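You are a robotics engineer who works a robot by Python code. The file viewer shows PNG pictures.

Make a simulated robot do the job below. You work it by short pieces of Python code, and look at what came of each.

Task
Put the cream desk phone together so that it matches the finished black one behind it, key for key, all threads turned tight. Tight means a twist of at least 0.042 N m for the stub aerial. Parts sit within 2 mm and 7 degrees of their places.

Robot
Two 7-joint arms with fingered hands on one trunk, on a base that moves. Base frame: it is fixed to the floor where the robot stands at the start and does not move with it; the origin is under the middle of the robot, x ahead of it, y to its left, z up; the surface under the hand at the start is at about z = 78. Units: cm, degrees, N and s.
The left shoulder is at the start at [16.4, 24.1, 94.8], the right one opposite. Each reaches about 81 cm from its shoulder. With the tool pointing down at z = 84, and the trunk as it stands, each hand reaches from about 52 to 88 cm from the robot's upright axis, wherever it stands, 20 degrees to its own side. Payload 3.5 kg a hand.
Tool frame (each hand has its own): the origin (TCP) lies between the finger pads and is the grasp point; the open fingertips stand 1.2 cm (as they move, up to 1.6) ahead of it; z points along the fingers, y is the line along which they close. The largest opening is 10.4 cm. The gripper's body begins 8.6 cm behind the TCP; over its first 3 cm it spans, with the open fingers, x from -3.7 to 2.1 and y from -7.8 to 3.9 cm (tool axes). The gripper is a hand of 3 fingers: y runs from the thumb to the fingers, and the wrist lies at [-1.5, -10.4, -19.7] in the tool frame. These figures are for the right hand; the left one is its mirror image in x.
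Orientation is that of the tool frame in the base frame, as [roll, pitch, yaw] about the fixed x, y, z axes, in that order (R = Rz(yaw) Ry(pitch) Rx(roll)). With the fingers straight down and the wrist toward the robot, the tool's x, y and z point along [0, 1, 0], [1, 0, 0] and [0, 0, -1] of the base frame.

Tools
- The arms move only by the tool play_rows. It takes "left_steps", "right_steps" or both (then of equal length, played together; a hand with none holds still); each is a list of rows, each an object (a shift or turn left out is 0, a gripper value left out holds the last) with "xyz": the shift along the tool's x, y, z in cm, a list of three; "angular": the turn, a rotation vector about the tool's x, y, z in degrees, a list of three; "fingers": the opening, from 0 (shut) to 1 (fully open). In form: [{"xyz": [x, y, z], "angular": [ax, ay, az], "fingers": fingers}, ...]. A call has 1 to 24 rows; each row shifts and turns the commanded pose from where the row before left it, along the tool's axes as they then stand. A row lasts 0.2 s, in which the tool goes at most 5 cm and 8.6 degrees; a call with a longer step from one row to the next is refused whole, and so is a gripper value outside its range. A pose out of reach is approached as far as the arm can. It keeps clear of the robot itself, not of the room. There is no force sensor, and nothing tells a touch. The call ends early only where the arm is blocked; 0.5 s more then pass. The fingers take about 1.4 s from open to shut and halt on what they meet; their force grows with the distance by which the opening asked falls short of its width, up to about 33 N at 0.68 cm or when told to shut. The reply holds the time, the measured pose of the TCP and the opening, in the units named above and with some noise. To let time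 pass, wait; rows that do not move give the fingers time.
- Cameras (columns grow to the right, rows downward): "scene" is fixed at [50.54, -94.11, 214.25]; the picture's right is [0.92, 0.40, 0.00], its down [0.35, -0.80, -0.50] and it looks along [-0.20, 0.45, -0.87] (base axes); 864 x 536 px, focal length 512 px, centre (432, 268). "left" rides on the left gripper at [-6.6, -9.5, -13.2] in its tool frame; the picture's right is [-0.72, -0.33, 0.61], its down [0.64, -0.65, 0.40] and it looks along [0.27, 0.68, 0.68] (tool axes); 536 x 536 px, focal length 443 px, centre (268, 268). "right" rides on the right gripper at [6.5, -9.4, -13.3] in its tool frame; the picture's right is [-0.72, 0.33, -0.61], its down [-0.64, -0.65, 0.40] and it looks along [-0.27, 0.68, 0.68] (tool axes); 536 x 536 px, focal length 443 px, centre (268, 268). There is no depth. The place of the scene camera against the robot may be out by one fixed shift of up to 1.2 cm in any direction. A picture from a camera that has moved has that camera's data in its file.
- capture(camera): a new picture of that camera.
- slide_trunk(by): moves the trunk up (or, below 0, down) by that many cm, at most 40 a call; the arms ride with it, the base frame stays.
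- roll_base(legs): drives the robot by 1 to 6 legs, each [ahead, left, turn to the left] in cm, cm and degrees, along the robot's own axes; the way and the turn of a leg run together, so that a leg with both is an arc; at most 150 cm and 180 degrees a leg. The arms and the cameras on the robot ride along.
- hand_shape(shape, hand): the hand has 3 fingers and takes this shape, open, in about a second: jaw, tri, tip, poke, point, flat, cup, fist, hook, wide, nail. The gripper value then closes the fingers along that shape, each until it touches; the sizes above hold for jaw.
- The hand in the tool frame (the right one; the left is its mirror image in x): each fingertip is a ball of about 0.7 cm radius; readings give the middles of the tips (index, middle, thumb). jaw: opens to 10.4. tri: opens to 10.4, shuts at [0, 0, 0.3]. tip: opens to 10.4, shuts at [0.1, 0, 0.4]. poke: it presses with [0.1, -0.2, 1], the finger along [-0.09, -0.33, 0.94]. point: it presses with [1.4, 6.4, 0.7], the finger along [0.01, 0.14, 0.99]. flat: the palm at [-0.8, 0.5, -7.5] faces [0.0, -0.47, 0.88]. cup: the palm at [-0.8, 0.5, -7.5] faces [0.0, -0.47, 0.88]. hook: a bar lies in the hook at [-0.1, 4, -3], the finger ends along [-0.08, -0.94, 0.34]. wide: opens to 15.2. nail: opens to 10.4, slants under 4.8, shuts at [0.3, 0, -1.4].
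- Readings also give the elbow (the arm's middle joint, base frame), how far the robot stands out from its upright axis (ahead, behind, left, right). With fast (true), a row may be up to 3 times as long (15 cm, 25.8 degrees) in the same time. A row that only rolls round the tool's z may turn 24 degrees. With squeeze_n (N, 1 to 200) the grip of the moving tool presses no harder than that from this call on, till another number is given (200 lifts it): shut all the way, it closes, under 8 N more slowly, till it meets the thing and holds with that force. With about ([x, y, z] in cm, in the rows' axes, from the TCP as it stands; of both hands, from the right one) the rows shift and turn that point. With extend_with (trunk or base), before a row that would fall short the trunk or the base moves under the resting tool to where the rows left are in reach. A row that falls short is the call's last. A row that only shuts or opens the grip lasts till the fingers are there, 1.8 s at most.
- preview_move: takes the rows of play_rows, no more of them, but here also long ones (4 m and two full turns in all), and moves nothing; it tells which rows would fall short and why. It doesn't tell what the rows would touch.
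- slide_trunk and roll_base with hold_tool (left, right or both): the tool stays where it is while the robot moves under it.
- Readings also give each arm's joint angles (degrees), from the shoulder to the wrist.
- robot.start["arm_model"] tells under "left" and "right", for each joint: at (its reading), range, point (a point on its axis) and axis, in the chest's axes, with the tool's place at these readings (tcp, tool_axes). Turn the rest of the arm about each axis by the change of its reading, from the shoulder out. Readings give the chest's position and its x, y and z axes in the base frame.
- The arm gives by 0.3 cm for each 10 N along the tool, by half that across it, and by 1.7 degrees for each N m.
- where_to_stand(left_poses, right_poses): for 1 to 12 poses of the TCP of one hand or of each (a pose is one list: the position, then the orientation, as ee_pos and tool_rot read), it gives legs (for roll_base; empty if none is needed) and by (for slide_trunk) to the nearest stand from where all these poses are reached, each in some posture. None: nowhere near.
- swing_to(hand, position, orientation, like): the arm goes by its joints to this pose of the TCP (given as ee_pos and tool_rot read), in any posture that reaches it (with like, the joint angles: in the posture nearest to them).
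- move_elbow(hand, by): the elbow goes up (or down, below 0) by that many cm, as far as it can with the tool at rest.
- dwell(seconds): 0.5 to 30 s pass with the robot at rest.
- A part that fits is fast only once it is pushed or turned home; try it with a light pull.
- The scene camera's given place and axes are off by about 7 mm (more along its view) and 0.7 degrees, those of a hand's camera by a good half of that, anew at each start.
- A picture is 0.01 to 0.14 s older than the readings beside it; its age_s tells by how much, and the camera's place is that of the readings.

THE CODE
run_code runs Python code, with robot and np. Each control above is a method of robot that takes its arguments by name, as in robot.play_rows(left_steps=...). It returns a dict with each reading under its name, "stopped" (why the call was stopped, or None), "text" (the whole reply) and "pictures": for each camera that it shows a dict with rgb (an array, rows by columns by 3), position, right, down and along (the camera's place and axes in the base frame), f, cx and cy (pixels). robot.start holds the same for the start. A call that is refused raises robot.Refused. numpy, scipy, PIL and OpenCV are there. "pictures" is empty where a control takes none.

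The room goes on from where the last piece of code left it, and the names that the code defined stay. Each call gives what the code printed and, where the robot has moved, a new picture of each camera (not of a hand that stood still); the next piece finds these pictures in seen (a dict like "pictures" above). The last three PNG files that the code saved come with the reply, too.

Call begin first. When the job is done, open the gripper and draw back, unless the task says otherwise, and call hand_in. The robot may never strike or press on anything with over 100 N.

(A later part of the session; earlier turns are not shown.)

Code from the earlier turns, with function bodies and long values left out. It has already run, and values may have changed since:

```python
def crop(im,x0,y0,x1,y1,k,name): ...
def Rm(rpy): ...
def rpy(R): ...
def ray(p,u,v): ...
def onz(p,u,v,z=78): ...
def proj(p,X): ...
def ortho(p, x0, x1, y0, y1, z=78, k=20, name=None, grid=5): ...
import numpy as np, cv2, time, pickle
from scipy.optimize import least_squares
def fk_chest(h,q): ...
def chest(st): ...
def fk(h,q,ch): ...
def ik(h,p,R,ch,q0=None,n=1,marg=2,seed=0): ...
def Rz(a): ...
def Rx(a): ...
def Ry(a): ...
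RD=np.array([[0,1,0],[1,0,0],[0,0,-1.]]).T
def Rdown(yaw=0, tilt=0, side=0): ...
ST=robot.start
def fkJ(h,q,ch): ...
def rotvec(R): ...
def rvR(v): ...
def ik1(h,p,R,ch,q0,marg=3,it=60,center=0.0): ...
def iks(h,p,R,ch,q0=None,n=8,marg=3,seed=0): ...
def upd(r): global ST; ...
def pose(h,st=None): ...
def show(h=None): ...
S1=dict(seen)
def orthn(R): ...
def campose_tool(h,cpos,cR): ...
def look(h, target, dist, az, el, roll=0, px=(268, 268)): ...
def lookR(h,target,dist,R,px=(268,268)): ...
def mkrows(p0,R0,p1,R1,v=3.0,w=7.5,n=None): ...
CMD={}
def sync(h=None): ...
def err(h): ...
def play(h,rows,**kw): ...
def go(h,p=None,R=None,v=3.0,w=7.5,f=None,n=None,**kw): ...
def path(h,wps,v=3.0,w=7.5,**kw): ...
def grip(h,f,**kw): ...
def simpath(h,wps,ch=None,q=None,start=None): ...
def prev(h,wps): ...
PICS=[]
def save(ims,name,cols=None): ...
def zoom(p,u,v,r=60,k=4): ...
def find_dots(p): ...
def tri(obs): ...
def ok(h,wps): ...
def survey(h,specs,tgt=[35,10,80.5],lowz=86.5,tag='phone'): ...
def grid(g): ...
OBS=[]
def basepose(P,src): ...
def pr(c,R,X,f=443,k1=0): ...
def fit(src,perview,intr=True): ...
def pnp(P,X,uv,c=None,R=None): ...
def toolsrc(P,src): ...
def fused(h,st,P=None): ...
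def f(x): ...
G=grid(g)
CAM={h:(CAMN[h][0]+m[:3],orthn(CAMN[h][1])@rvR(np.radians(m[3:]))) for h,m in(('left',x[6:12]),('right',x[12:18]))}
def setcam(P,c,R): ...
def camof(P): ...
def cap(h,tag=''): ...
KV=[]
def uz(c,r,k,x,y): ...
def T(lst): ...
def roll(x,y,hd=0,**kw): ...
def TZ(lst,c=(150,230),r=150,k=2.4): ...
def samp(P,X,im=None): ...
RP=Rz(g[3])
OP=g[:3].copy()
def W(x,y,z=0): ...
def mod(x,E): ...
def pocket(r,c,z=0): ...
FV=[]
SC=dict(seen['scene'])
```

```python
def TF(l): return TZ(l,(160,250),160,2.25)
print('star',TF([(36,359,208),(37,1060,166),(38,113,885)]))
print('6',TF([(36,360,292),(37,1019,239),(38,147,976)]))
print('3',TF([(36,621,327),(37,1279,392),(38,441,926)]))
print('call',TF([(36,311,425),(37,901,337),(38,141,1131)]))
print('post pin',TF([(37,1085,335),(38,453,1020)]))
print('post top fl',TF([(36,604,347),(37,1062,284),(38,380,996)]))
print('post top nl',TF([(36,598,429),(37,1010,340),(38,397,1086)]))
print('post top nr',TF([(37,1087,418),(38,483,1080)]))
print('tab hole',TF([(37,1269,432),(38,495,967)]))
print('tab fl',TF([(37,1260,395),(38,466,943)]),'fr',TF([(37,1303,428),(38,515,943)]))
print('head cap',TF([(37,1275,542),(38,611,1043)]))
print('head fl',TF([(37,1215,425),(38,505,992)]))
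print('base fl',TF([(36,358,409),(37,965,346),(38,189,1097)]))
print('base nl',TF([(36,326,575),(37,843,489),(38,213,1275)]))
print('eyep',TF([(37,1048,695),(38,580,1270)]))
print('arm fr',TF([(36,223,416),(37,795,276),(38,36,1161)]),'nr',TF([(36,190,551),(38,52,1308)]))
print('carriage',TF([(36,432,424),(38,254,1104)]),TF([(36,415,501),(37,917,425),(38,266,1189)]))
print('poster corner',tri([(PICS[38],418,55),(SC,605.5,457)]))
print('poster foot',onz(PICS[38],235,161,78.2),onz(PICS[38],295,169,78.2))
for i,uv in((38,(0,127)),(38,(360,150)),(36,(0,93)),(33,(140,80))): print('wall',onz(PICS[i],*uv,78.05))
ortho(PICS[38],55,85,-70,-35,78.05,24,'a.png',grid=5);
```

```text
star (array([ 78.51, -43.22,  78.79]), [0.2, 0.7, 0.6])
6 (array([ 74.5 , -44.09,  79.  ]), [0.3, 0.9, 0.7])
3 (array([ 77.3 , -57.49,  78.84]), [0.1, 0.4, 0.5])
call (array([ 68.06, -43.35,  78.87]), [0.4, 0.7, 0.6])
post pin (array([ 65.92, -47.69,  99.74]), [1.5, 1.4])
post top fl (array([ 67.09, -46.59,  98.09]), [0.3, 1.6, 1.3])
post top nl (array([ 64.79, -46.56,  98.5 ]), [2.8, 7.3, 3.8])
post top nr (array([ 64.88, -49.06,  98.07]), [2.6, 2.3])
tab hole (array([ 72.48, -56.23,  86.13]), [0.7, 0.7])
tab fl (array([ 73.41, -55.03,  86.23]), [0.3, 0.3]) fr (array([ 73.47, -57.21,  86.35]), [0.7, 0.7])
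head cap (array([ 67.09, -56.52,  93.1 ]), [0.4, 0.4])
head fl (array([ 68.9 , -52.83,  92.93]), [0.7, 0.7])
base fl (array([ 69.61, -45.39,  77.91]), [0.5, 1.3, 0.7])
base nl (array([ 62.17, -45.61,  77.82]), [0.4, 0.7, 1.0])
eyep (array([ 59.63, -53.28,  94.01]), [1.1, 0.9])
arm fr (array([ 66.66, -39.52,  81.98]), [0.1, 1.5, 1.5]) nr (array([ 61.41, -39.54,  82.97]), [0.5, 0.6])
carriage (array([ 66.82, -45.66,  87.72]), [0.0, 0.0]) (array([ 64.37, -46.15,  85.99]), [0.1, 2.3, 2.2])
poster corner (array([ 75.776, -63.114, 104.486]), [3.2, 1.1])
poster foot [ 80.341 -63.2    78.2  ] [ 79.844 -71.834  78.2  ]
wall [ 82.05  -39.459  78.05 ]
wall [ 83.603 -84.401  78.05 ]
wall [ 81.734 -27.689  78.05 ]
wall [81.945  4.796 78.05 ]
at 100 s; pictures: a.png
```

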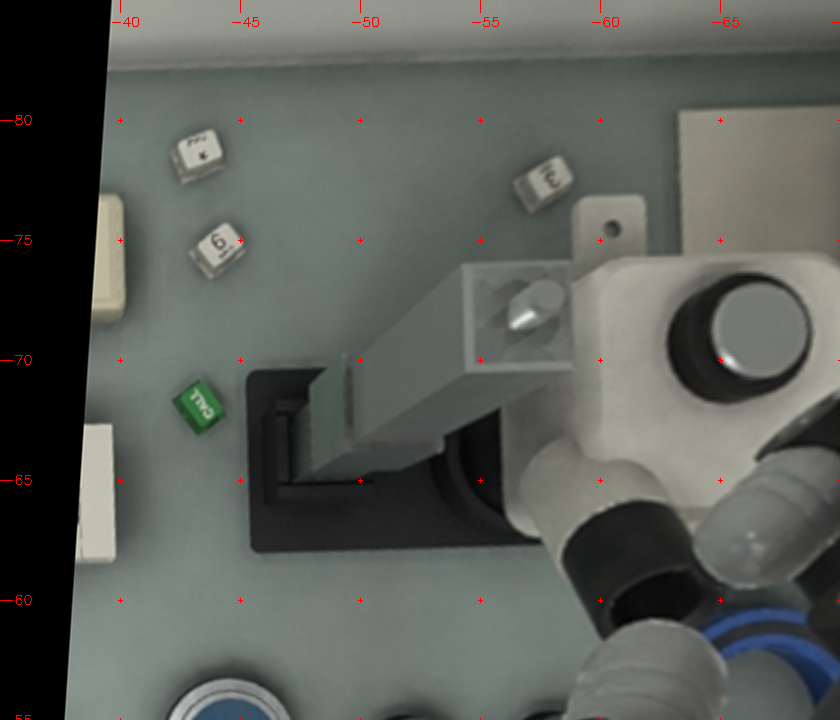

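```python
go('right',[42,-33,104],Rdown(0,0))
roll(-21,12)
lib5=r'''
from scipy.ndimage import map_coordinates, gaussian_filter1d
def rrect(hx,hy,r,z,step=0.08,corners=True):
    P=[];N=[]
    for ax,sg in((0,1),(0,-1),(1,1),(1,-1)):
        h=(hx,hy)[ax];l=(hy,hx)[ax]-max(r,0.08)
        for t in np.linspace(-l,l,max(2,int(2*l/step))):
            p=[0,0,z];n=[0,0,0];p[ax]=sg*h;p[1-ax]=t;n[ax]=sg;P.append(p);N.append(n)
    if r>0.05 and corners:
        for sx in(1,-1):
            for sy in(1,-1):
                for a in(22,45,68):
                    c,s_=np.cos(np.radians(a)),np.sin(np.radians(a));P.append([sx*(hx-r+r*c),sy*(hy-r+r*s_),z]);N.append([sx*c,sy*s_,0])
    P=np.array(P,float);N=np.array(N,float);return P,np.cross([0,0,1.],N),N
def edge_search(P,X,Tn,N,rng=3.0,pol=0,thr=4):
    uv=proj(P,X);t=proj(P,X+Tn*0.01)-uv;t/=np.linalg.norm(t,axis=1)[:,None]+1e-12
    n=np.c_[-t[:,1],t[:,0]];n*=np.sign(((proj(P,X+N*0.01)-uv)*n).sum(1))[:,None]
    s=np.arange(-rng-1,rng+1.01,0.25); S=uv[:,None]+s[None,:,None]*n[:,None]
    im=P.get('_f'); 
    if im is None: im=P['rgb'].astype(np.float32)
    v=np.stack([map_coordinates(im[...,k],[S[...,1]-.5,S[...,0]-.5],order=1,mode='nearest') for k in range(3)],-1)
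    d=gaussian_filter1d(v,2.0,axis=1,order=1)*4
    if pol: m=np.clip(-pol*d.mean(2),0,None)
    else: m=np.linalg.norm(d,axis=2)/1.73
    mw=m*np.exp(-(s/(rng*1.0))**2/2); mw[:,:4]=0;mw[:,-4:]=0
    pk=np.zeros_like(m,bool);pk[:,1:-1]=(m[:,1:-1]>=m[:,:-2])&(m[:,1:-1]>=m[:,2:]); mw=mw*pk
    k=np.clip(mw.argmax(1),1,len(s)-2);i=np.arange(len(X))
    a,b,c=m[i,k-1],m[i,k],m[i,k+1];off=s[k]+0.25*np.clip(0.5*(a-c)/(a-2*b+c-1e-9),-1,1)
    good=(mw[i,k]>thr)&(uv.min(1)>3)&(uv.max(1)<533)
    return uv+off[:,None]*n,n,good,b
def hidden(P,X,occ):
    hid=np.zeros(len(X),bool);o=np.array(P['position'])
    for c,r in occ:
        d=X-o;L=np.linalg.norm(d,axis=1);d=d/L[:,None];t=np.minimum(d@(c-o),L)
        hid|=np.linalg.norm(o+d*t[:,None]-c,axis=1)<r
    return hid
def efit(views,model,x0,sig,occ=(),rngs=(5,3,2,1.5,1.5),thr=4):
    # model(x,P)-> list of (X,T,N,pol)
    x=np.array(x0,float);x0=x.copy();sig=np.array(sig,float)
    for rng in rngs:
        M=[]
        for P in views:
            for j,(X,Tn,N,pol) in enumerate(model(x,P,x)):
                if len(X)==0: continue
                q,n,g_,b=edge_search(P,X,Tn,N,rng,pol,thr); g_&=~hidden(P,X,occ); M.append((P,j,q,n,g_))
        xr=x.copy()
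        def f(y):
            res=[];cache={}
            for P,j,q,n,g_ in M:
                if id(P) not in cache: cache[id(P)]=model(y,P,xr)
                res.append((((proj(P,cache[id(P)][j][0])-q)*n).sum(1))[g_])
            e=np.concatenate(res);c=max(0.25,rng/6)
            return np.r_[np.sign(e)*c*np.sqrt(np.log1p((e/c)**2))/0.5,(y-x0)/sig]
        r=least_squares(f,x,x_scale=np.minimum(sig,1),max_nfev=15);x=r.x
    e=r.fun[:-len(x)]*0.5
    return x,dict(n=len(e),inl=int((abs(e)<0.25).sum()),med=float(np.median(abs(e)).round(2)) if len(e) else 9,M=M)
def overlay(P,parts,center,r=40,k=6,col=(255,0,0),base=None):
    u,v=proj(P,center); im=zoom(P,u,v,r,k) if base is None else base
    for X in parts:
        for a,b in np.atleast_2d(proj(P,X)): cv2.circle(im,(int((a-u+r)*k*16-8),int((b-v+r)*k*16-8)),14,col,-1,cv2.LINE_AA,4)
    return im
KTOP=rrect(0.59,0.79,0.18,1.0); KFL=rrect(0.75,0.95,0,0.12); KFB=rrect(0.75,0.95,0,0.0)
def keyR(x): return Rz(x[3])@Ry(x[4])@Rx(x[5])
def keymodel(x,P,xr=None,flange=True):
    # x: top-centre xyz, yaw, pitch, roll
    xr=x if xr is None else xr
    R=keyR(x);o=x[:3]-R[:,2]*1.0; out=[(o+KTOP[0]@R.T,KTOP[1]@R.T,KTOP[2]@R.T,1)]
    if flange:
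        v=keyR(xr).T@(P['position']-xr[:3]);v/=np.linalg.norm(v); m=(KFB[2]@v)>0.12
        out.append((o+KFB[0][m]@R.T,KFB[1][m]@R.T,KFB[2][m]@R.T,0))
    return out
'''
exec(lib5); open('lib5.py','w').write(lib5)
def km2(x,P,xr):
    R=Rz(x[3]);A,Tn,N=rrect(0.59,0.79,0.18,0);B,Tb,Nb=rrect(0.75,0.95,0,0)
    v=Rz(xr[3]).T@(P['position']-xr[:3]);v/=np.linalg.norm(v); m=(Nb@v)>0.12
    return [(x[:3]+(A*[x[4]/.59,x[5]/.79,1])@R.T,Tn@R.T,N@R.T,1),(x[:3]+(B[m]*[x[6]/.75,x[7]/.95,1]-[0,0,x[8]])@R.T,Tb[m]@R.T,Nb[m]@R.T,0)]
ims=[]
for P in KV:
    x,info=efit([P],km2,[36.7,-0.65,79.03,-11,.59,.79,.75,.95,1.0],[1,1,.001,10,.1,.1,.1,.1,.001]);print(x,info['n'],info['inl'],info['med'])
    ims.append(overlay(P,[a[0] for a in km2(x,P,x)],x[:3],35,6))
save(ims,'a.png')
```

```text
base [-20.39, 12.19, -0.4]
[ 36.682  -0.631  79.03  -12.566   0.589   0.773   0.731   0.95    1.   ] 83 73 0.12
[ 36.678  -0.704  79.03  -12.773   0.596   0.773   0.623   0.926   1.   ] 98 84 0.13
[ 36.757  -0.624  79.03  -12.366   0.586   0.784   0.711   0.846   1.   ] 99 94 0.07
[ 36.679  -0.629  79.03  -12.447   0.589   0.783   0.677   0.916   1.   ] 99 94 0.12
at 105 s; pictures: scene, right, left, a.png
```

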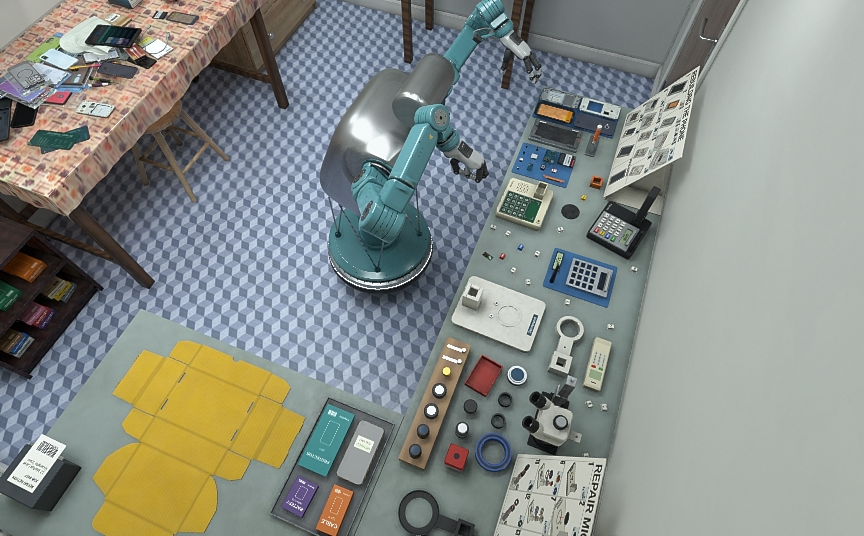

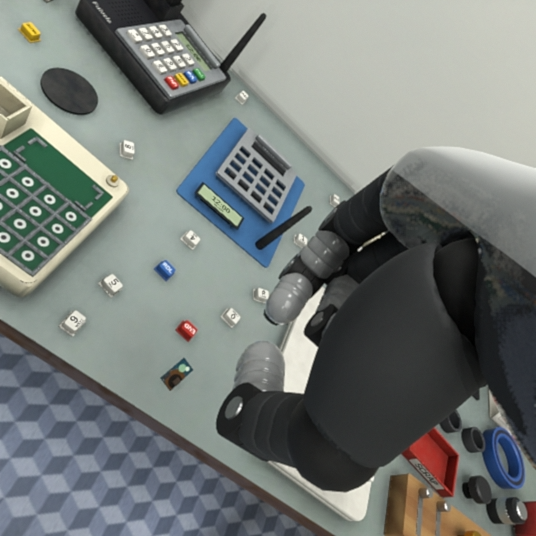

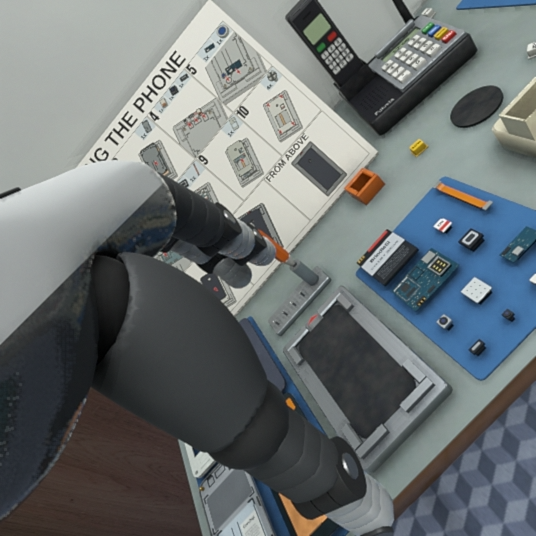

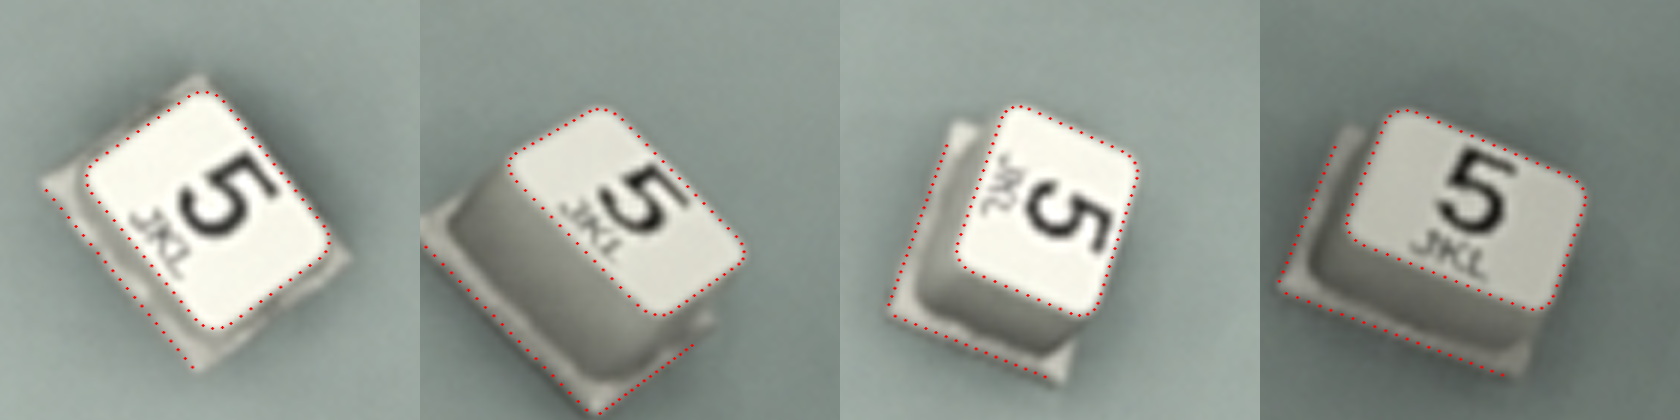

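```python
KTOP=rrect(0.59,0.78,0.18,1.0); KFB=rrect(0.74,0.94,0,0.1)
def blob(P,uv,r):
    g_=P['rgb'].astype(np.float32).mean(2); u,v=uv
    for it in range(3):
        x0,y0=int(u-r-2),int(v-r-2); n=int(2*r+5)
        if x0<0 or y0<0 or x0+n>536 or y0+n>536: return None
        pt=g_[y0:y0+n,x0:x0+n]; yy,xx=np.mgrid[y0:y0+n,x0:x0+n]+.5; m=np.hypot(xx-u,yy-v)<r
        bg=np.percentile(pt[m],70); lo=pt[m].min()
        if bg<90 or bg-lo<0.25*bg: return None
        w=np.clip(bg-pt-0.25*(bg-lo),0,None)*m
        u,v=(xx*w).sum()/w.sum(),(yy*w).sum()/w.sum()
    sp=np.sqrt((((xx-u)**2+(yy-v)**2)*w).sum()/w.sum())
    if sp>r*0.6: return None
    return u,v
H0=np.array([[46-(349+23.4*i)/40,20-(47.5+23.4*j)/40,81.08] for i in range(7) for j in range(7) if not(i in(0,6) and j in(0,6))])
HO=[]
for X in H0:
    ob=[]
    for P,_,_ in OBS:
        uv=proj(P,X);d=np.linalg.norm(P['position']-X);b=blob(P,uv,0.24*443/d)
        if b and np.hypot(*(uv-b))<1.5: ob.append((P,*b))
    Y,e=tri(ob); ob=[o for o,k in zip(ob,e) if k<0.5]; Y,e=tri(ob); HO.append(np.r_[RP.T@(Y-OP),len(ob),np.mean(e)])
HO=np.array(HO); print(HO.mean(0),HO.std(0)); HOL=HO[:,:3].copy(); HOL[:,2]=HOL[:,2].mean()
DOTL=(G-OP)@RP
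go('right',[30,-6,92],Rdown(0,0))
TT={}
for shp in('tip','nail'):
    upd(robot.hand_shape(shape=shp,hand='right'))
    for rep in range(4):
        for f_ in(0.27,0.2,0.16,0.11):
            grip('right',f_); t=ST['right_fingertips']; TT.setdefault((shp,f_),[]).append(np.r_[ST['right_finger_gap'],t[0],t[2]])
for k,v in TT.items(): print(k,np.mean(v,0).round(2),np.std(v,0).mean().round(2))
```

```text
[ 0.046  7.698  0.001 18.978  0.078] [1.101 1.104 0.003 1.453 0.013]
('tip', 0.27) [ 2.66  0.05  2.02  0.37  0.01 -2.11  0.25] 0.12
('tip', 0.2) [ 2.05 -0.02  1.52  0.31  0.01 -1.57  0.24] 0.15
('tip', 0.16) [ 1.55  0.04  1.46  0.38  0.   -1.56  0.28] 0.07
('tip', 0.11) [ 1.07  0.09  1.04  0.35  0.01 -1.22  0.22] 0.13
('nail', 0.27) [ 2.82  0.19  2.05 -1.38  0.2  -2.22 -1.53] 0.04
('nail', 0.2) [ 2.09  0.26  1.66 -1.39  0.17 -1.83 -1.54] 0.06
('nail', 0.16) [ 1.68  0.3   1.51 -1.38  0.28 -1.59 -1.53] 0.05
('nail', 0.11) [ 1.14  0.37  1.29 -1.38  0.32 -1.34 -1.59] 0.05
at 142 s; pictures: scene, right
```

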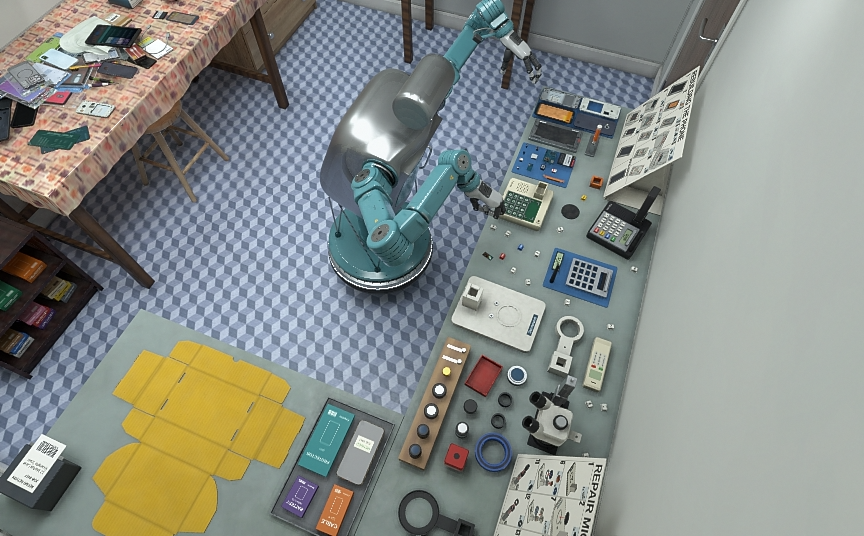

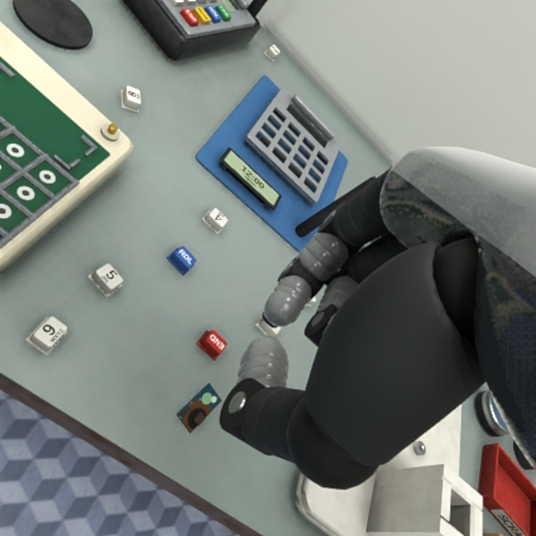

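```python
lib6=r'''
def reg(P,apply=True,verbose=False,dots=True):
    c0,R0=camof(P); c,R=c0.copy(),R0.copy()
    H=OP+HOL@RP.T; Dw=OP+DOTL@RP.T
    g_=cv2.GaussianBlur(P['rgb'].astype(np.float32).mean(2),(0,0),0.7); bh=cv2.morphologyEx(g_,cv2.MORPH_BLACKHAT,np.ones((9,9),np.uint8))
    uv=pr(c,R,H); ins=(uv.min(1)>12)&(uv.max(1)<524); off=np.zeros(2)
    D=find_dots(P) if dots else np.zeros((0,5))
    if ins.sum()>8:
        best=-1
        for du in np.arange(-6,6.1,.5):
            for dv in np.arange(-6,6.1,.5):
                s=map_coordinates(bh,[uv[ins,1]+dv-.5,uv[ins,0]+du-.5],order=1).sum()*np.exp(-(du*du+dv*dv)/2/12**2)
                if s>best: best=s;off=np.array([du,dv])
    X=[];U=[]
    for x,u in zip(H,uv+off):
        b=blob(P,u,0.24*443/np.linalg.norm(c-x))
        if b and np.hypot(*(u-b))<1.5: X.append(x);U.append(b)
    nh=len(X)
    if nh<8: X=[];U=[];nh=0;off=np.zeros(2)
    if len(D):
        for x,u in zip(Dw,pr(c,R,Dw)+off):
            d=np.linalg.norm(D[:,:2]-u,axis=1)
            if d.min()<8: X.append(x);U.append(D[d.argmin(),:2])
    if len(X)<3: P['reg']=None; return None
    X=np.array(X);U=np.array(U)
    def f(e):
        r=(pr(c0+e[:3],rvR(np.radians(e[3:]))@R0,X)-U).ravel()/0.1
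        return np.r_[np.sign(r)*np.sqrt(4*np.log1p(r*r/4)),e/[.06,.06,.06,.08,.08,.08]]
    def f0(e): return np.r_[(pr(c0+e[:3],rvR(np.radians(e[3:]))@R0,X)-U).ravel()/0.3,e/[.06,.06,.06,.08,.08,.08]]
    r=least_squares(f,least_squares(f0,np.zeros(6)).x); e=r.x
    t0=P['tool'][0].copy()
    if apply: setcam(P,c0+e[:3],rvR(np.radians(e[3:]))@R0)
    P['reg']=(nh,len(X)-nh,(P['tool'][0]-t0).round(2).tolist(),e[3:].round(2).tolist(),round(float(np.median(abs(r.fun[:-6]))*0.1),2))
    if verbose: print('reg',P['cam'],P['reg'])
    return P['reg']
def tipocc(h,st,tool,ext=True):
    p,R=tool;t=np.array(st[h+'_fingertips']);o=[(p+R@t[0],0.75),(p+R@t[2],0.82)]
    if st[h+'_shape']=='nail': o+=[(p+R@(t[2]+np.array([0,-0.9,-0.45])*k),0.9) for k in(1,2)]
    return o
def fitkey(views,x0,sig=(.3,.3,.001,8,.001,.001),occ=(),rngs=(6,4,2.5,1.5,1.5)):
    x,info=efit(views,keymodel,x0,sig,occ,rngs); return x,info
def kov(P,x,r=40,k=5): return overlay(P,[a[0] for a in keymodel(x,P)],x[:3],r,k)
def coarse(P,x0,dxy=1.0,dyaw=0,occ=()):
    # brute force search of the top outline
    g_=cv2.GaussianBlur(P['rgb'].astype(np.float32),(0,0),1.0).mean(2);best=(-1e9,None)
    A,Tn,N=KTOP;A=A[::2]-[0,0,1.0];N=N[::2]
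    gx,gy=np.meshgrid(np.arange(-dxy,dxy+.01,.07),np.arange(-dxy,dxy+.01,.07));S=np.c_[gx.ravel(),gy.ravel(),0*gx.ravel()]
    for da in np.arange(-dyaw,dyaw+.1,5):
        R=keyR(np.r_[x0[:3],x0[3]+da,x0[4:]]);v=[]
        for sg in(-1,1):
            uv=proj(P,x0[:3]+S[:,None]+((A+sg*0.06*N)@R.T)[None]);v.append(map_coordinates(g_,[uv[...,1]-.5,uv[...,0]-.5],order=1,mode='nearest'))
        d=v[0]-v[1];sc=(np.sign(d)*np.sqrt(abs(d))).mean(1);k=sc.argmax()
        if sc[k]>best[0]: best=(sc[k],np.r_[x0[:3]+S[k],x0[3]+da,x0[4:]])
    return best[1]
PIN={'right':np.array([0.34,-0.03,-1.485]),'left':np.array([-0.34,-0.03,-1.485])}
def pinpose(h,pt,R): return np.array(pt)-R@PIN[h]
'''
exec(lib6); open('lib6.py','w').write(lib6)
upd(robot.hand_shape(shape='fist',hand='left'))
pL,RL=lookR('left',[35.3,9.3,82],26,Rdown(-85,15),(400,230)); print(pL,ok('left',[(np.array([35,35,100.]),Rdown(-60,10)),(pL,RL)]))
grip('right',0.22)
R=Rdown(-12.5,0); go('right',pinpose('right',[36.7,-0.65,83],R),R)
path('left',[([35,35,100],Rdown(-60,10)),(pL,RL)])
P=cap('right');reg(P,verbose=True);A=cap('left');reg(A,verbose=True)
x,info=fitkey([P],[36.7,-0.65,79.0,-12.5,0,0],occ=tipocc('right',ST,P['tool']));print(x,info['inl'],info['n'],P['tool'][0]-CMD['right'][0])
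save([kov(P,x)],'a.png')
```

```text
[41.002 18.004 87.433] (True, 'every row is in reach\nleft fingertips at the last pose, as now bent (base frame): [[40.2, 20.0, 92.8], [41.8, 20.2, 92.7], [39.0, 16.3, 89.9]]')
reg right (0, 4, [0.06, 0.03, 0.02], [0.01, -0.02, -0.0], 0.02)
reg left (43, 16, [0.05, -0.05, 0.04], [0.0, -0.03, -0.03], 0.03)
[ 36.713  -0.691  79.    -12.919   0.     -0.   ] 72 97 [ 0.101 -0.12   0.055]
at 149 s; pictures: scene, right, left, a.png
```

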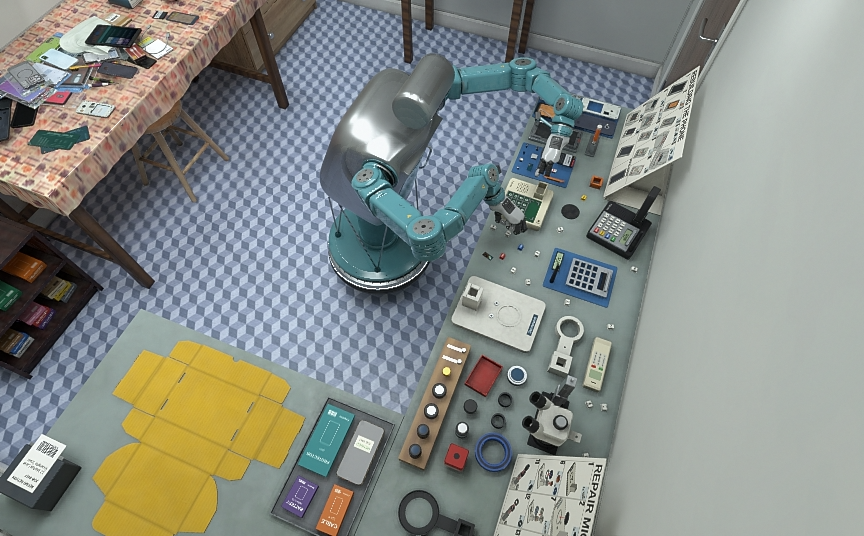

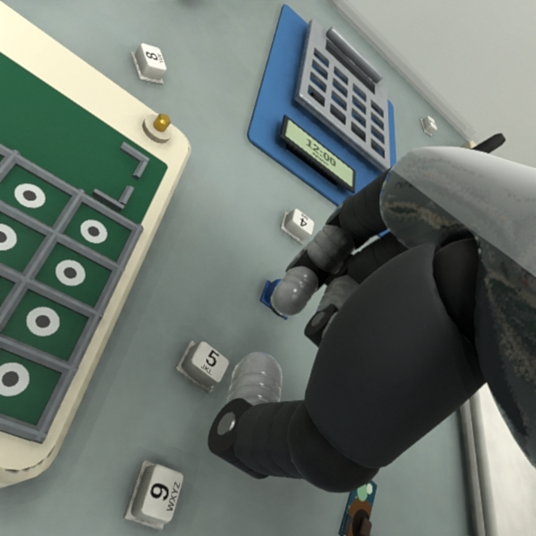

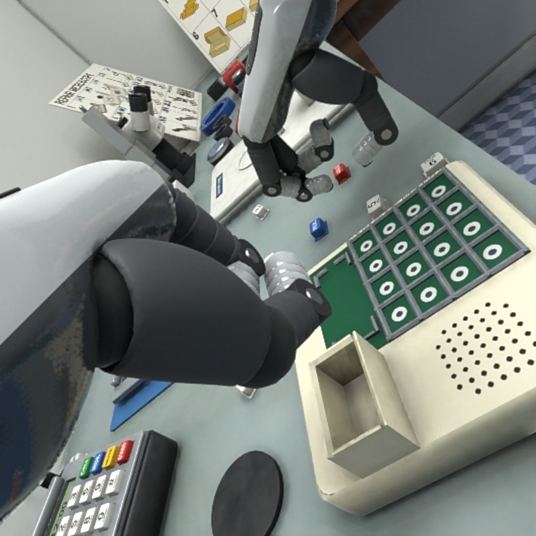

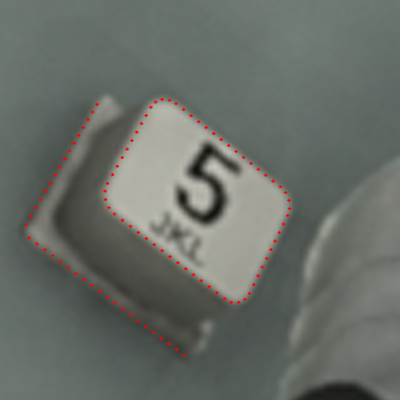

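```python
def plane(P,o,ex,ey,a0,a1,b0,b1,k=50,grid=1):
    a=a0+(np.arange(int((a1-a0)*k))+.5)/k;b=b0+(np.arange(int((b1-b0)*k))+.5)/k
    Aa,Bb=np.meshgrid(a,b);uv=proj(P,np.array(o)+Aa[...,None]*np.array(ex)+Bb[...,None]*np.array(ey)).astype(np.float32)
    im=cv2.remap(np.ascontiguousarray(P['rgb']),uv[...,0]-.5,uv[...,1]-.5,cv2.INTER_CUBIC)
    if grid:
        for x in np.arange(np.ceil(a0/grid)*grid,a1,grid):
            cv2.putText(im,'%g'%x,(int((x-a0)*k)-5,12),0,0.4,(255,0,0),1)
            for y in np.arange(np.ceil(b0/grid)*grid,b1,grid): cv2.drawMarker(im,(int((x-a0)*k),int((y-b0)*k)),(255,0,0),cv2.MARKER_CROSS,5,1)
        for y in np.arange(np.ceil(b0/grid)*grid,b1,grid): cv2.putText(im,'%g'%y,(2,int((y-b0)*k)+4),0,0.4,(255,0,0),1)
    return im
ims=[]
for i in(22,26):
    Q=PICS[i]; tp,tR=fused('left',Q['st']); setcam(Q,tp+tR@CAM['left'][0],tR@CAM['left'][1])
    tp,tR=fused('right',Q['st']); print(Q['tag'],tR.T@(Q['position']-tp))
    ims.append(plane(Q,tp+tR[:,0]*0.3,tR[:,1],tR[:,2],-6,7,-8,2,60))
save(ims,'a.png')
```

```text
tip [ 19.123   1.233 -10.476]
nail [ 19.123   1.227 -10.476]
at 149 s; pictures: a.png
```

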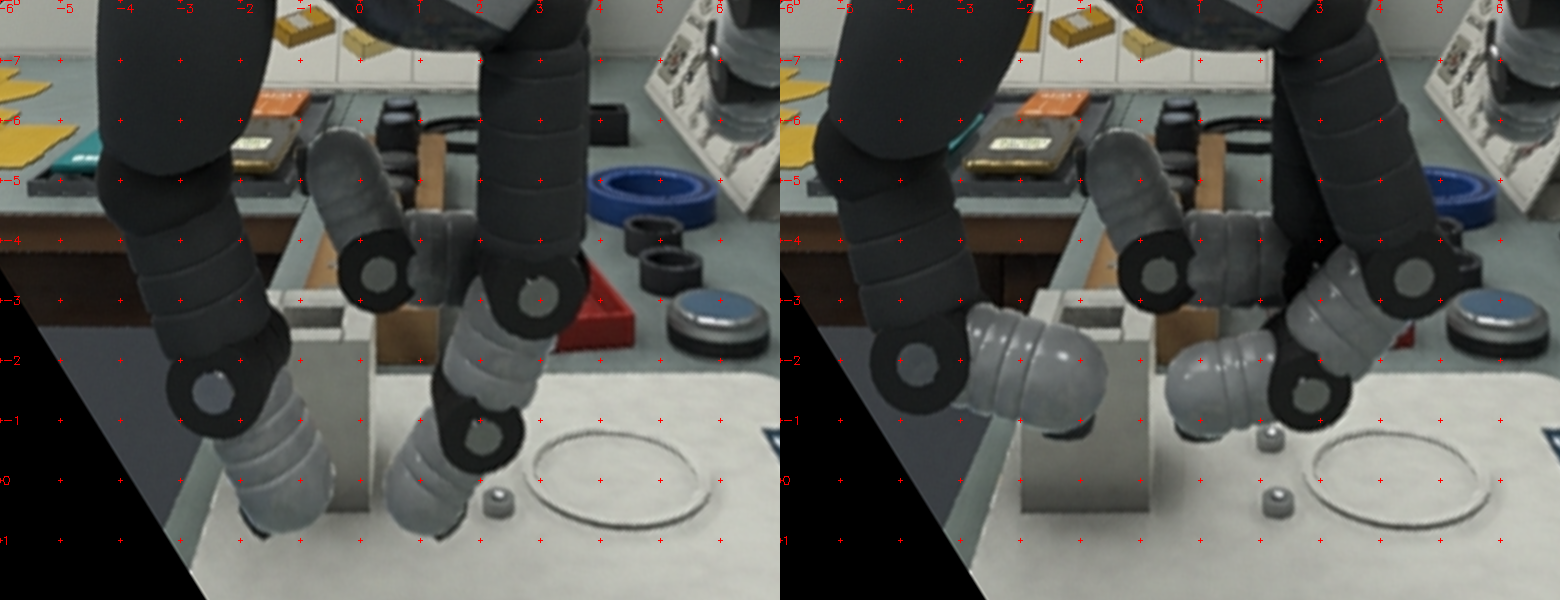

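```python
PIN={'right':np.array([0.05,-0.05,0.29]),'left':np.array([-0.05,-0.05,0.29])}
def tipocc(h,st,tool):
    p,R=tool;t=np.array(st[h+'_fingertips']);o=[(p+R@t[0],0.74),(p+R@t[2],0.8)]
    if st[h+'_shape']=='tip':
        o+=[(p+R@(t[2]+np.array([0,-0.45,-0.9])*k),0.95) for k in(1,2,3)]+[(p+R@(t[0]+np.array([0,0.45,-0.8])*k),0.75) for k in(1,2)]
    return o
go('left',pL+[1,4,1])
go('right',CMD['right'][0]+[0,0,2])
upd(robot.hand_shape(shape='tip',hand='right')); grip('right',0.24)
K=np.array([36.71,-0.68,79.0,-12.7,0,0])
R=Rdown(K[3]); go('right',pinpose('right',[K[0],K[1],81.0],R),R)
P=cap('right');reg(P,verbose=True)
x,info=fitkey([P],K,occ=tipocc('right',ST,P['tool']));print(x,info['inl'],info['n'],P['tool'][0]-CMD['right'][0])
bias=P['tool'][0]-CMD['right'][0]
go('right',pinpose('right',[x[0],x[1],78.9],R)-bias,R,v=0.7)
P1=cap('right');reg(P1,verbose=True);print(P1['tool'][0]+P1['tool'][1]@PIN['right'])
grip('right',0,squeeze_n=5); print(ST['right_finger_gap'],ST['right_fingertips'])
P2=cap('right')
go('right',CMD['right'][0]+[0,0,4],v=0.8); print(ST['right_finger_gap'],ST['right_fingertips'])
P3=cap('right');A=cap('left');reg(A,verbose=True);reg(P3,verbose=True)
c=P3['tool'][0]
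save([kov(P,x,60,3.5),zoom(P1,250,355,60,3.5),zoom(P2,250,355,60,3.5),zoom(P3,250,355,60,3.5),zoom(A,*proj(A,c),40,5.25)],'a.png',3)
```

```text
reg right (0, 4, [0.04, 0.02, -0.05], [-0.0, 0.02, 0.02], 0.03)
[ 36.714  -0.688  79.    -13.221  -0.     -0.   ] 44 79 [ 0.07  -0.258  0.21 ]
reg right (0, 6, [0.11, -0.01, 0.05], [0.0, -0.01, -0.04], 0.06)
[36.794 -0.612 78.973]
0.52 [[0.11, 1.14, 0.53], [-0.85, -0.34, -4.66], [-0.07, -1.26, 0.48]]
0.52 [[0.07, 0.96, 0.44], [-0.92, -0.36, -5.7], [0.01, -1.24, 0.34]]
reg left (45, 16, [0.09, 0.02, 0.02], [-0.04, -0.06, 0.05], 0.03)
reg right (0, 4, [0.05, -0.03, -0.07], [-0.01, 0.02, -0.01], 0.02)
at 157 s; pictures: scene, right, left, a.png
```

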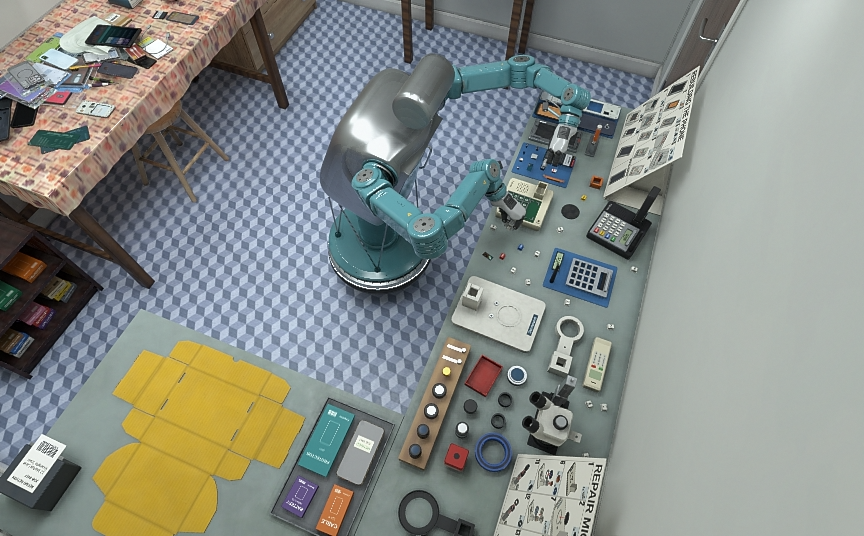

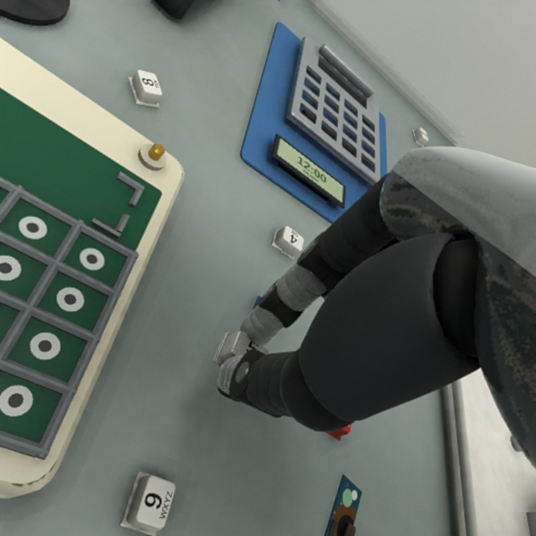

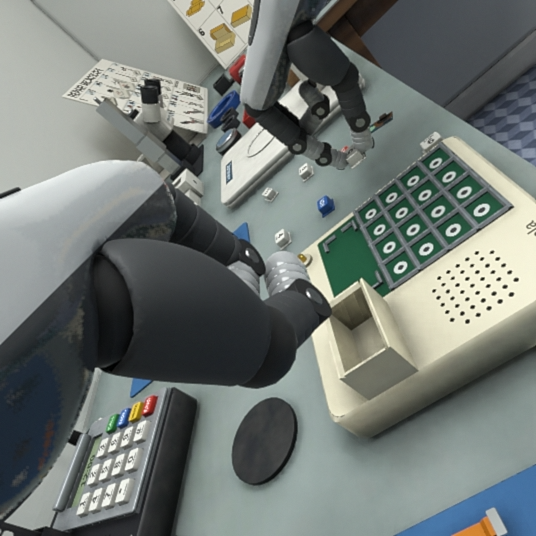

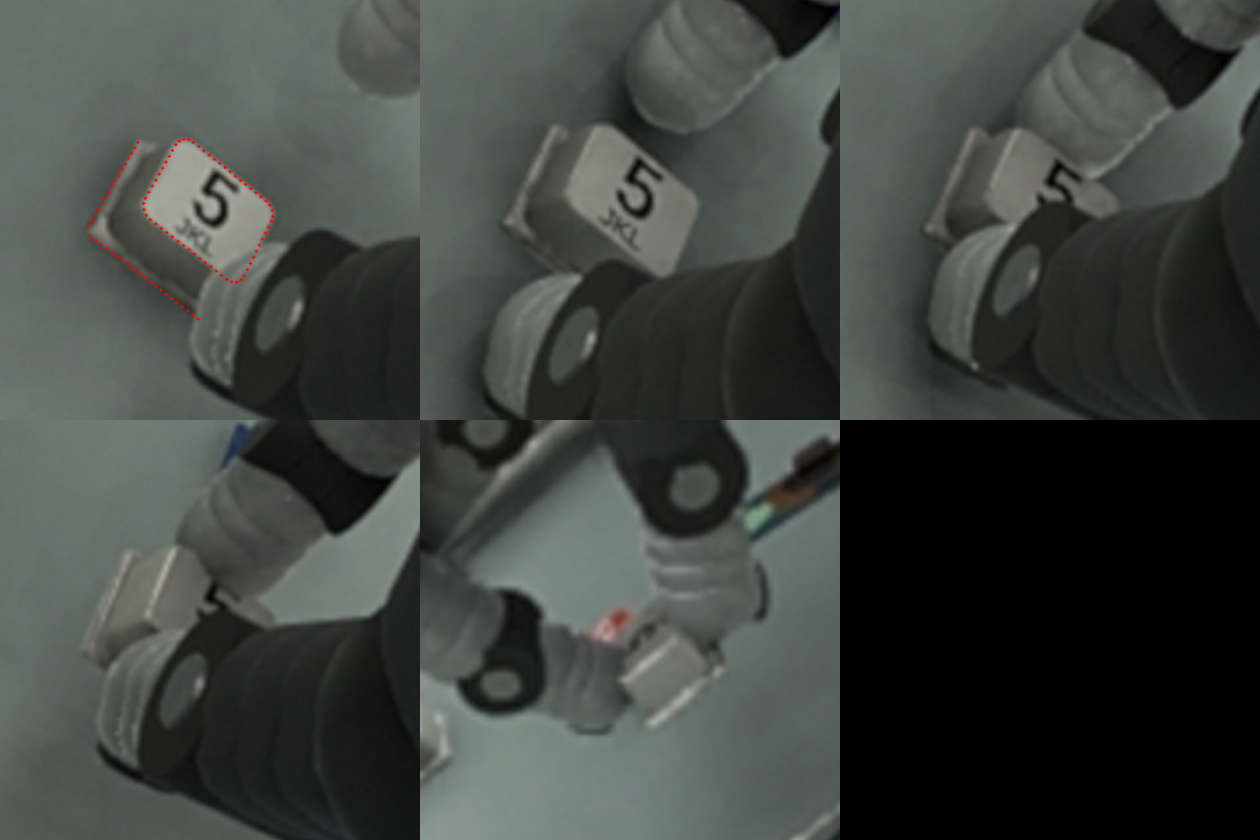

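```python
R=Rdown(0); go('right',pinpose('right',[35.3,9.3,88.5],R),R)
P=cap('right');A=cap('left');reg(A,verbose=True);reg(P,verbose=True);print(ST['right_finger_gap'],ST['right_fingertips'])
tp,tR=P['tool']; print(tR.T@(A['position']-tp))
save([zoom(P,250,355,50,6),plane(A,tp+tR[:,0]*0.3,tR[:,1],tR[:,2],-2.5,2.5,-2.5,2.5,120)],'a.png')
```

```text
reg left (45, 16, [-0.04, -0.05, 0.07], [-0.05, -0.04, -0.01], 0.03)
reg right (34, 13, [0.06, -0.01, 0.05], [-0.0, 0.02, -0.03], 0.03)
0.52 [[0.07, 0.96, 0.44], [-0.92, -0.36, -5.7], [0.01, -1.24, 0.34]]
[ 24.83   -0.846 -10.777]
at 159 s; pictures: scene, right, a.png
```

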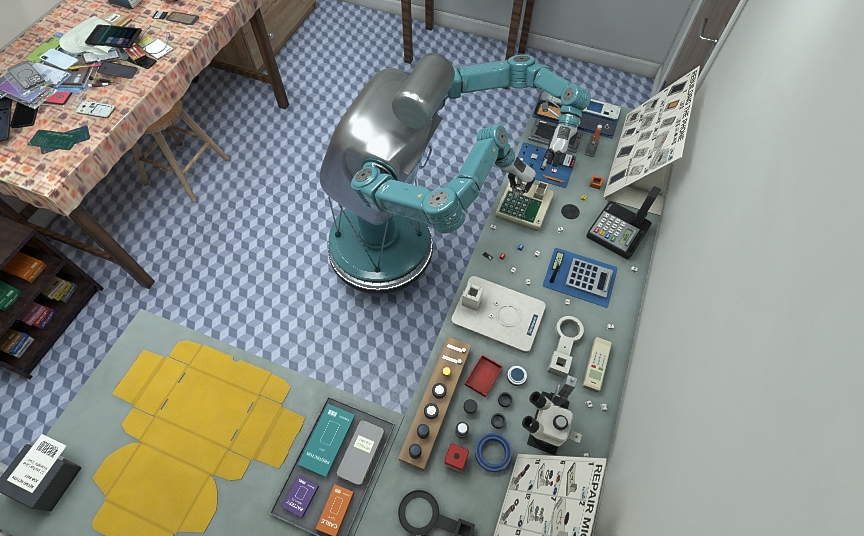

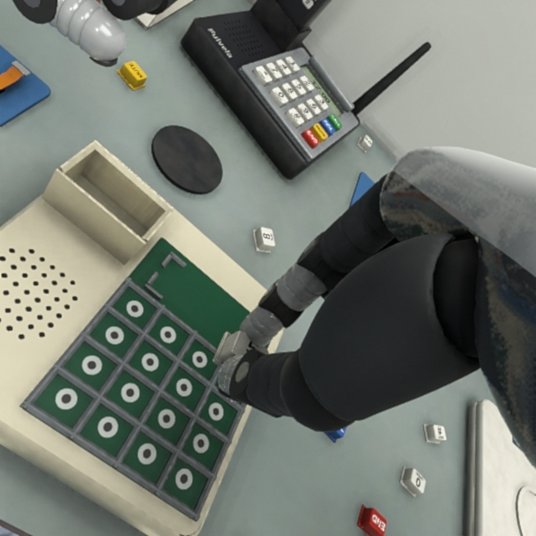

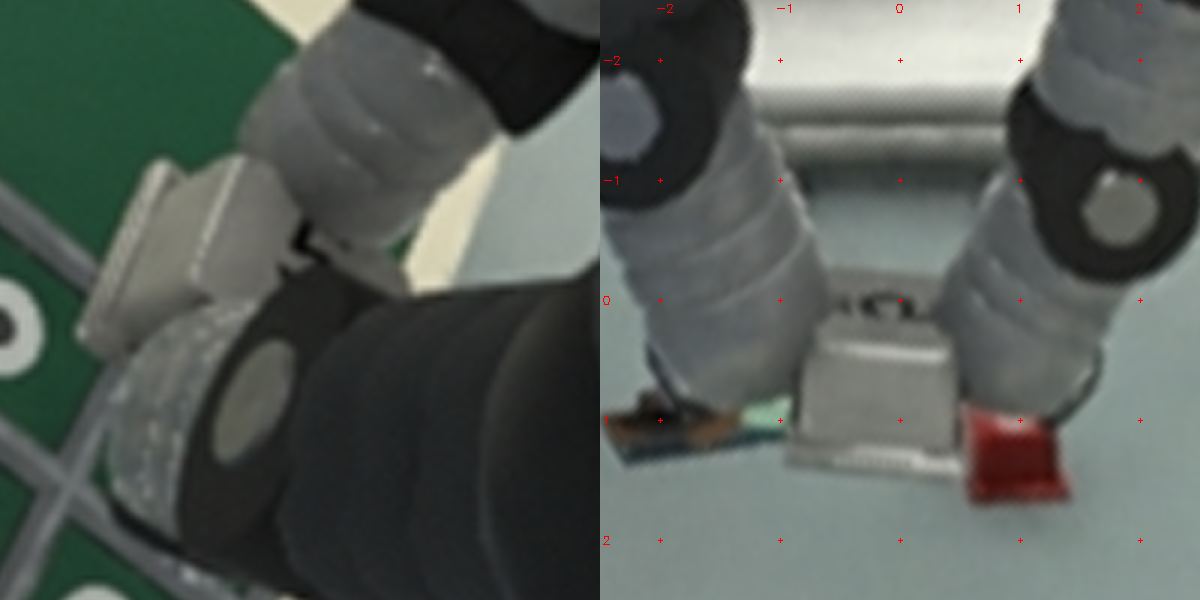

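```python
KTOP=rrect(0.59,0.78,0.18,0.99); KFB=rrect(0.74,0.94,0,0.0); KFT=rrect(0.74,0.94,0,0.11)
def keymodel(x,P,xr=None,pol=1):
    xr=x if xr is None else xr
    R=keyR(x);o=x[:3]-R[:,2]*1.0; out=[(o+KTOP[0]@R.T,KTOP[1]@R.T,KTOP[2]@R.T,pol)]
    v=keyR(xr).T@(P['position']-xr[:3]);v/=np.linalg.norm(v); m=(KFB[2]@v)>0.12
    B=KFB[0][m]+[0,0,0.1 if pol else 0.02]
    out.append((o+B@R.T,KFB[1][m]@R.T,KFB[2][m]@R.T,0))
    return out
def keymodel0(x,P,xr=None): return keymodel(x,P,xr,0)
def kov(P,x,r=40,k=5,pol=0): return overlay(P,[a[0] for a in keymodel(x,P,None,pol)],x[:3],r,k)
tp,tR=P['tool']
x0=np.r_[tp+tR@np.array([0,-0.15,0.2]),0,0,0]
x,info=efit([P,A],keymodel0,x0,[.2,.2,.2,5,5,5],tipocc('right',ST,P['tool']),(5,3,2,1.5,1.5));print(x,tR.T@(x[:3]-tp),info['inl'],info['n'])
save([kov(P,x,45,7),kov(A,x,30,10.5)],'a.png')
```

```text
[35.435  9.049 88.629  3.031  2.087  2.622] [-0.043 -0.154  0.196] 62 86
at 159 s; pictures: a.png
```

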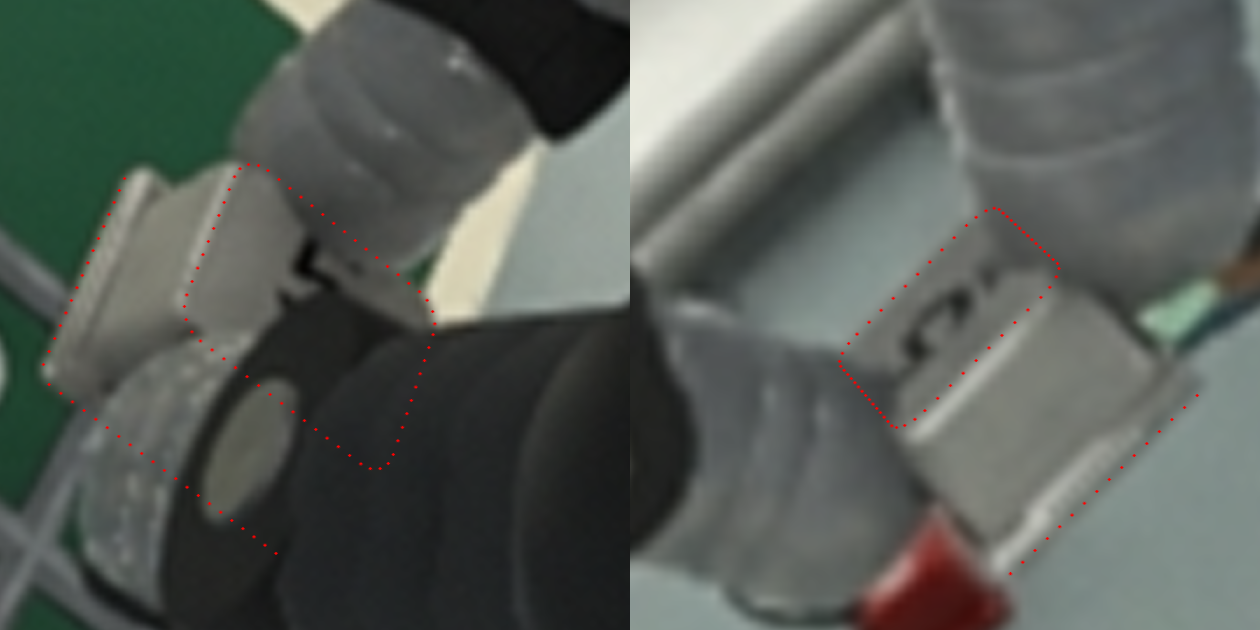

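```python
def inhand(x,tool):
    tp,tR=tool; Rk=keyR(x); return tR.T@(x[:3]-Rk[:,2]*1.0-tp),tR.T@Rk   # bottom centre, orientation
def servo(h,pt,Rt,tol=0.02,n=4,v=0.7,verbose=True):
    # pt,Rt: wanted true tool pose (phone registered)
    for i in range(n+1):
        P=cap(h);reg(P); tp,tR=P['tool']; e=pt-tp; a=np.degrees(rotvec(Rt@tR.T))
        if verbose: print('  servo',e,a.round(2),P['reg'] and P['reg'][:2])
        if (np.abs(e[:2]).max()<tol and abs(e[2])<2.5*tol and abs(a).max()<0.5) or i==n: return P
        go(h,CMD[h][0]+e,orthn(rvR(np.radians(a))@CMD[h][1]) if abs(a).max()>0.3 else None,v=v)
kb,kR=inhand(x,P['tool']);print(kb,rpy(RD@kR))
Rt=orthn(RP@kR.T); print(rpy(Rt))
pt=pocket(1,1,0.85)-Rt@kb
go('right',pt+[0,0,1.0]-(P['tool'][0]-CMD['right'][0]),Rt,v=1.5)
P=cap('right');reg(P,verbose=True)
go('right',CMD['right'][0]+pt-P['tool'][0],v=0.5)
P=servo('right',pt,Rt)
A=cap('left');reg(A)
x0=np.r_[P['tool'][0]+P['tool'][1]@(kb+kR[:,2]),0,0,0]
x,info=efit([P,A],keymodel0,x0,[.2,.2,.2,5,5,5],tipocc('right',ST,P['tool']),(3,2,1.5,1.5));print(x,x[:3]-pocket(1,1),info['inl'],info['n'])
save([kov(P,x,45,7),kov(A,x,30,10.5)],'a.png')
```

```text
[ 0.004 -0.19   1.194] [2.759 1.91  2.88 ]
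[177.954   2.659  86.755]
reg right (43, 4, [-0.02, 0.0, 0.02], [-0.05, -0.02, 0.02], 0.03)
  servo [ 0.033 -0.036 -0.101] [-0.21  0.03 -0.16] (45, 2)
  servo [ 0.041 -0.042  0.004] [-0.23 -0.01 -0.18] (45, 2)
  servo [ 0.051 -0.046  0.002] [-0.18 -0.05 -0.17] (45, 0)
  servo [-0.078 -0.     0.007] [-0.2   0.04 -0.21] (45, 2)
  servo [-0.085  0.004  0.012] [-0.2   0.02 -0.19] (45, 4)
[36.376 10.435 82.906 -0.917  1.233 -0.703] [ 0.099 -0.011  1.824] 68 86
at 162 s; pictures: scene, right, a.png
```

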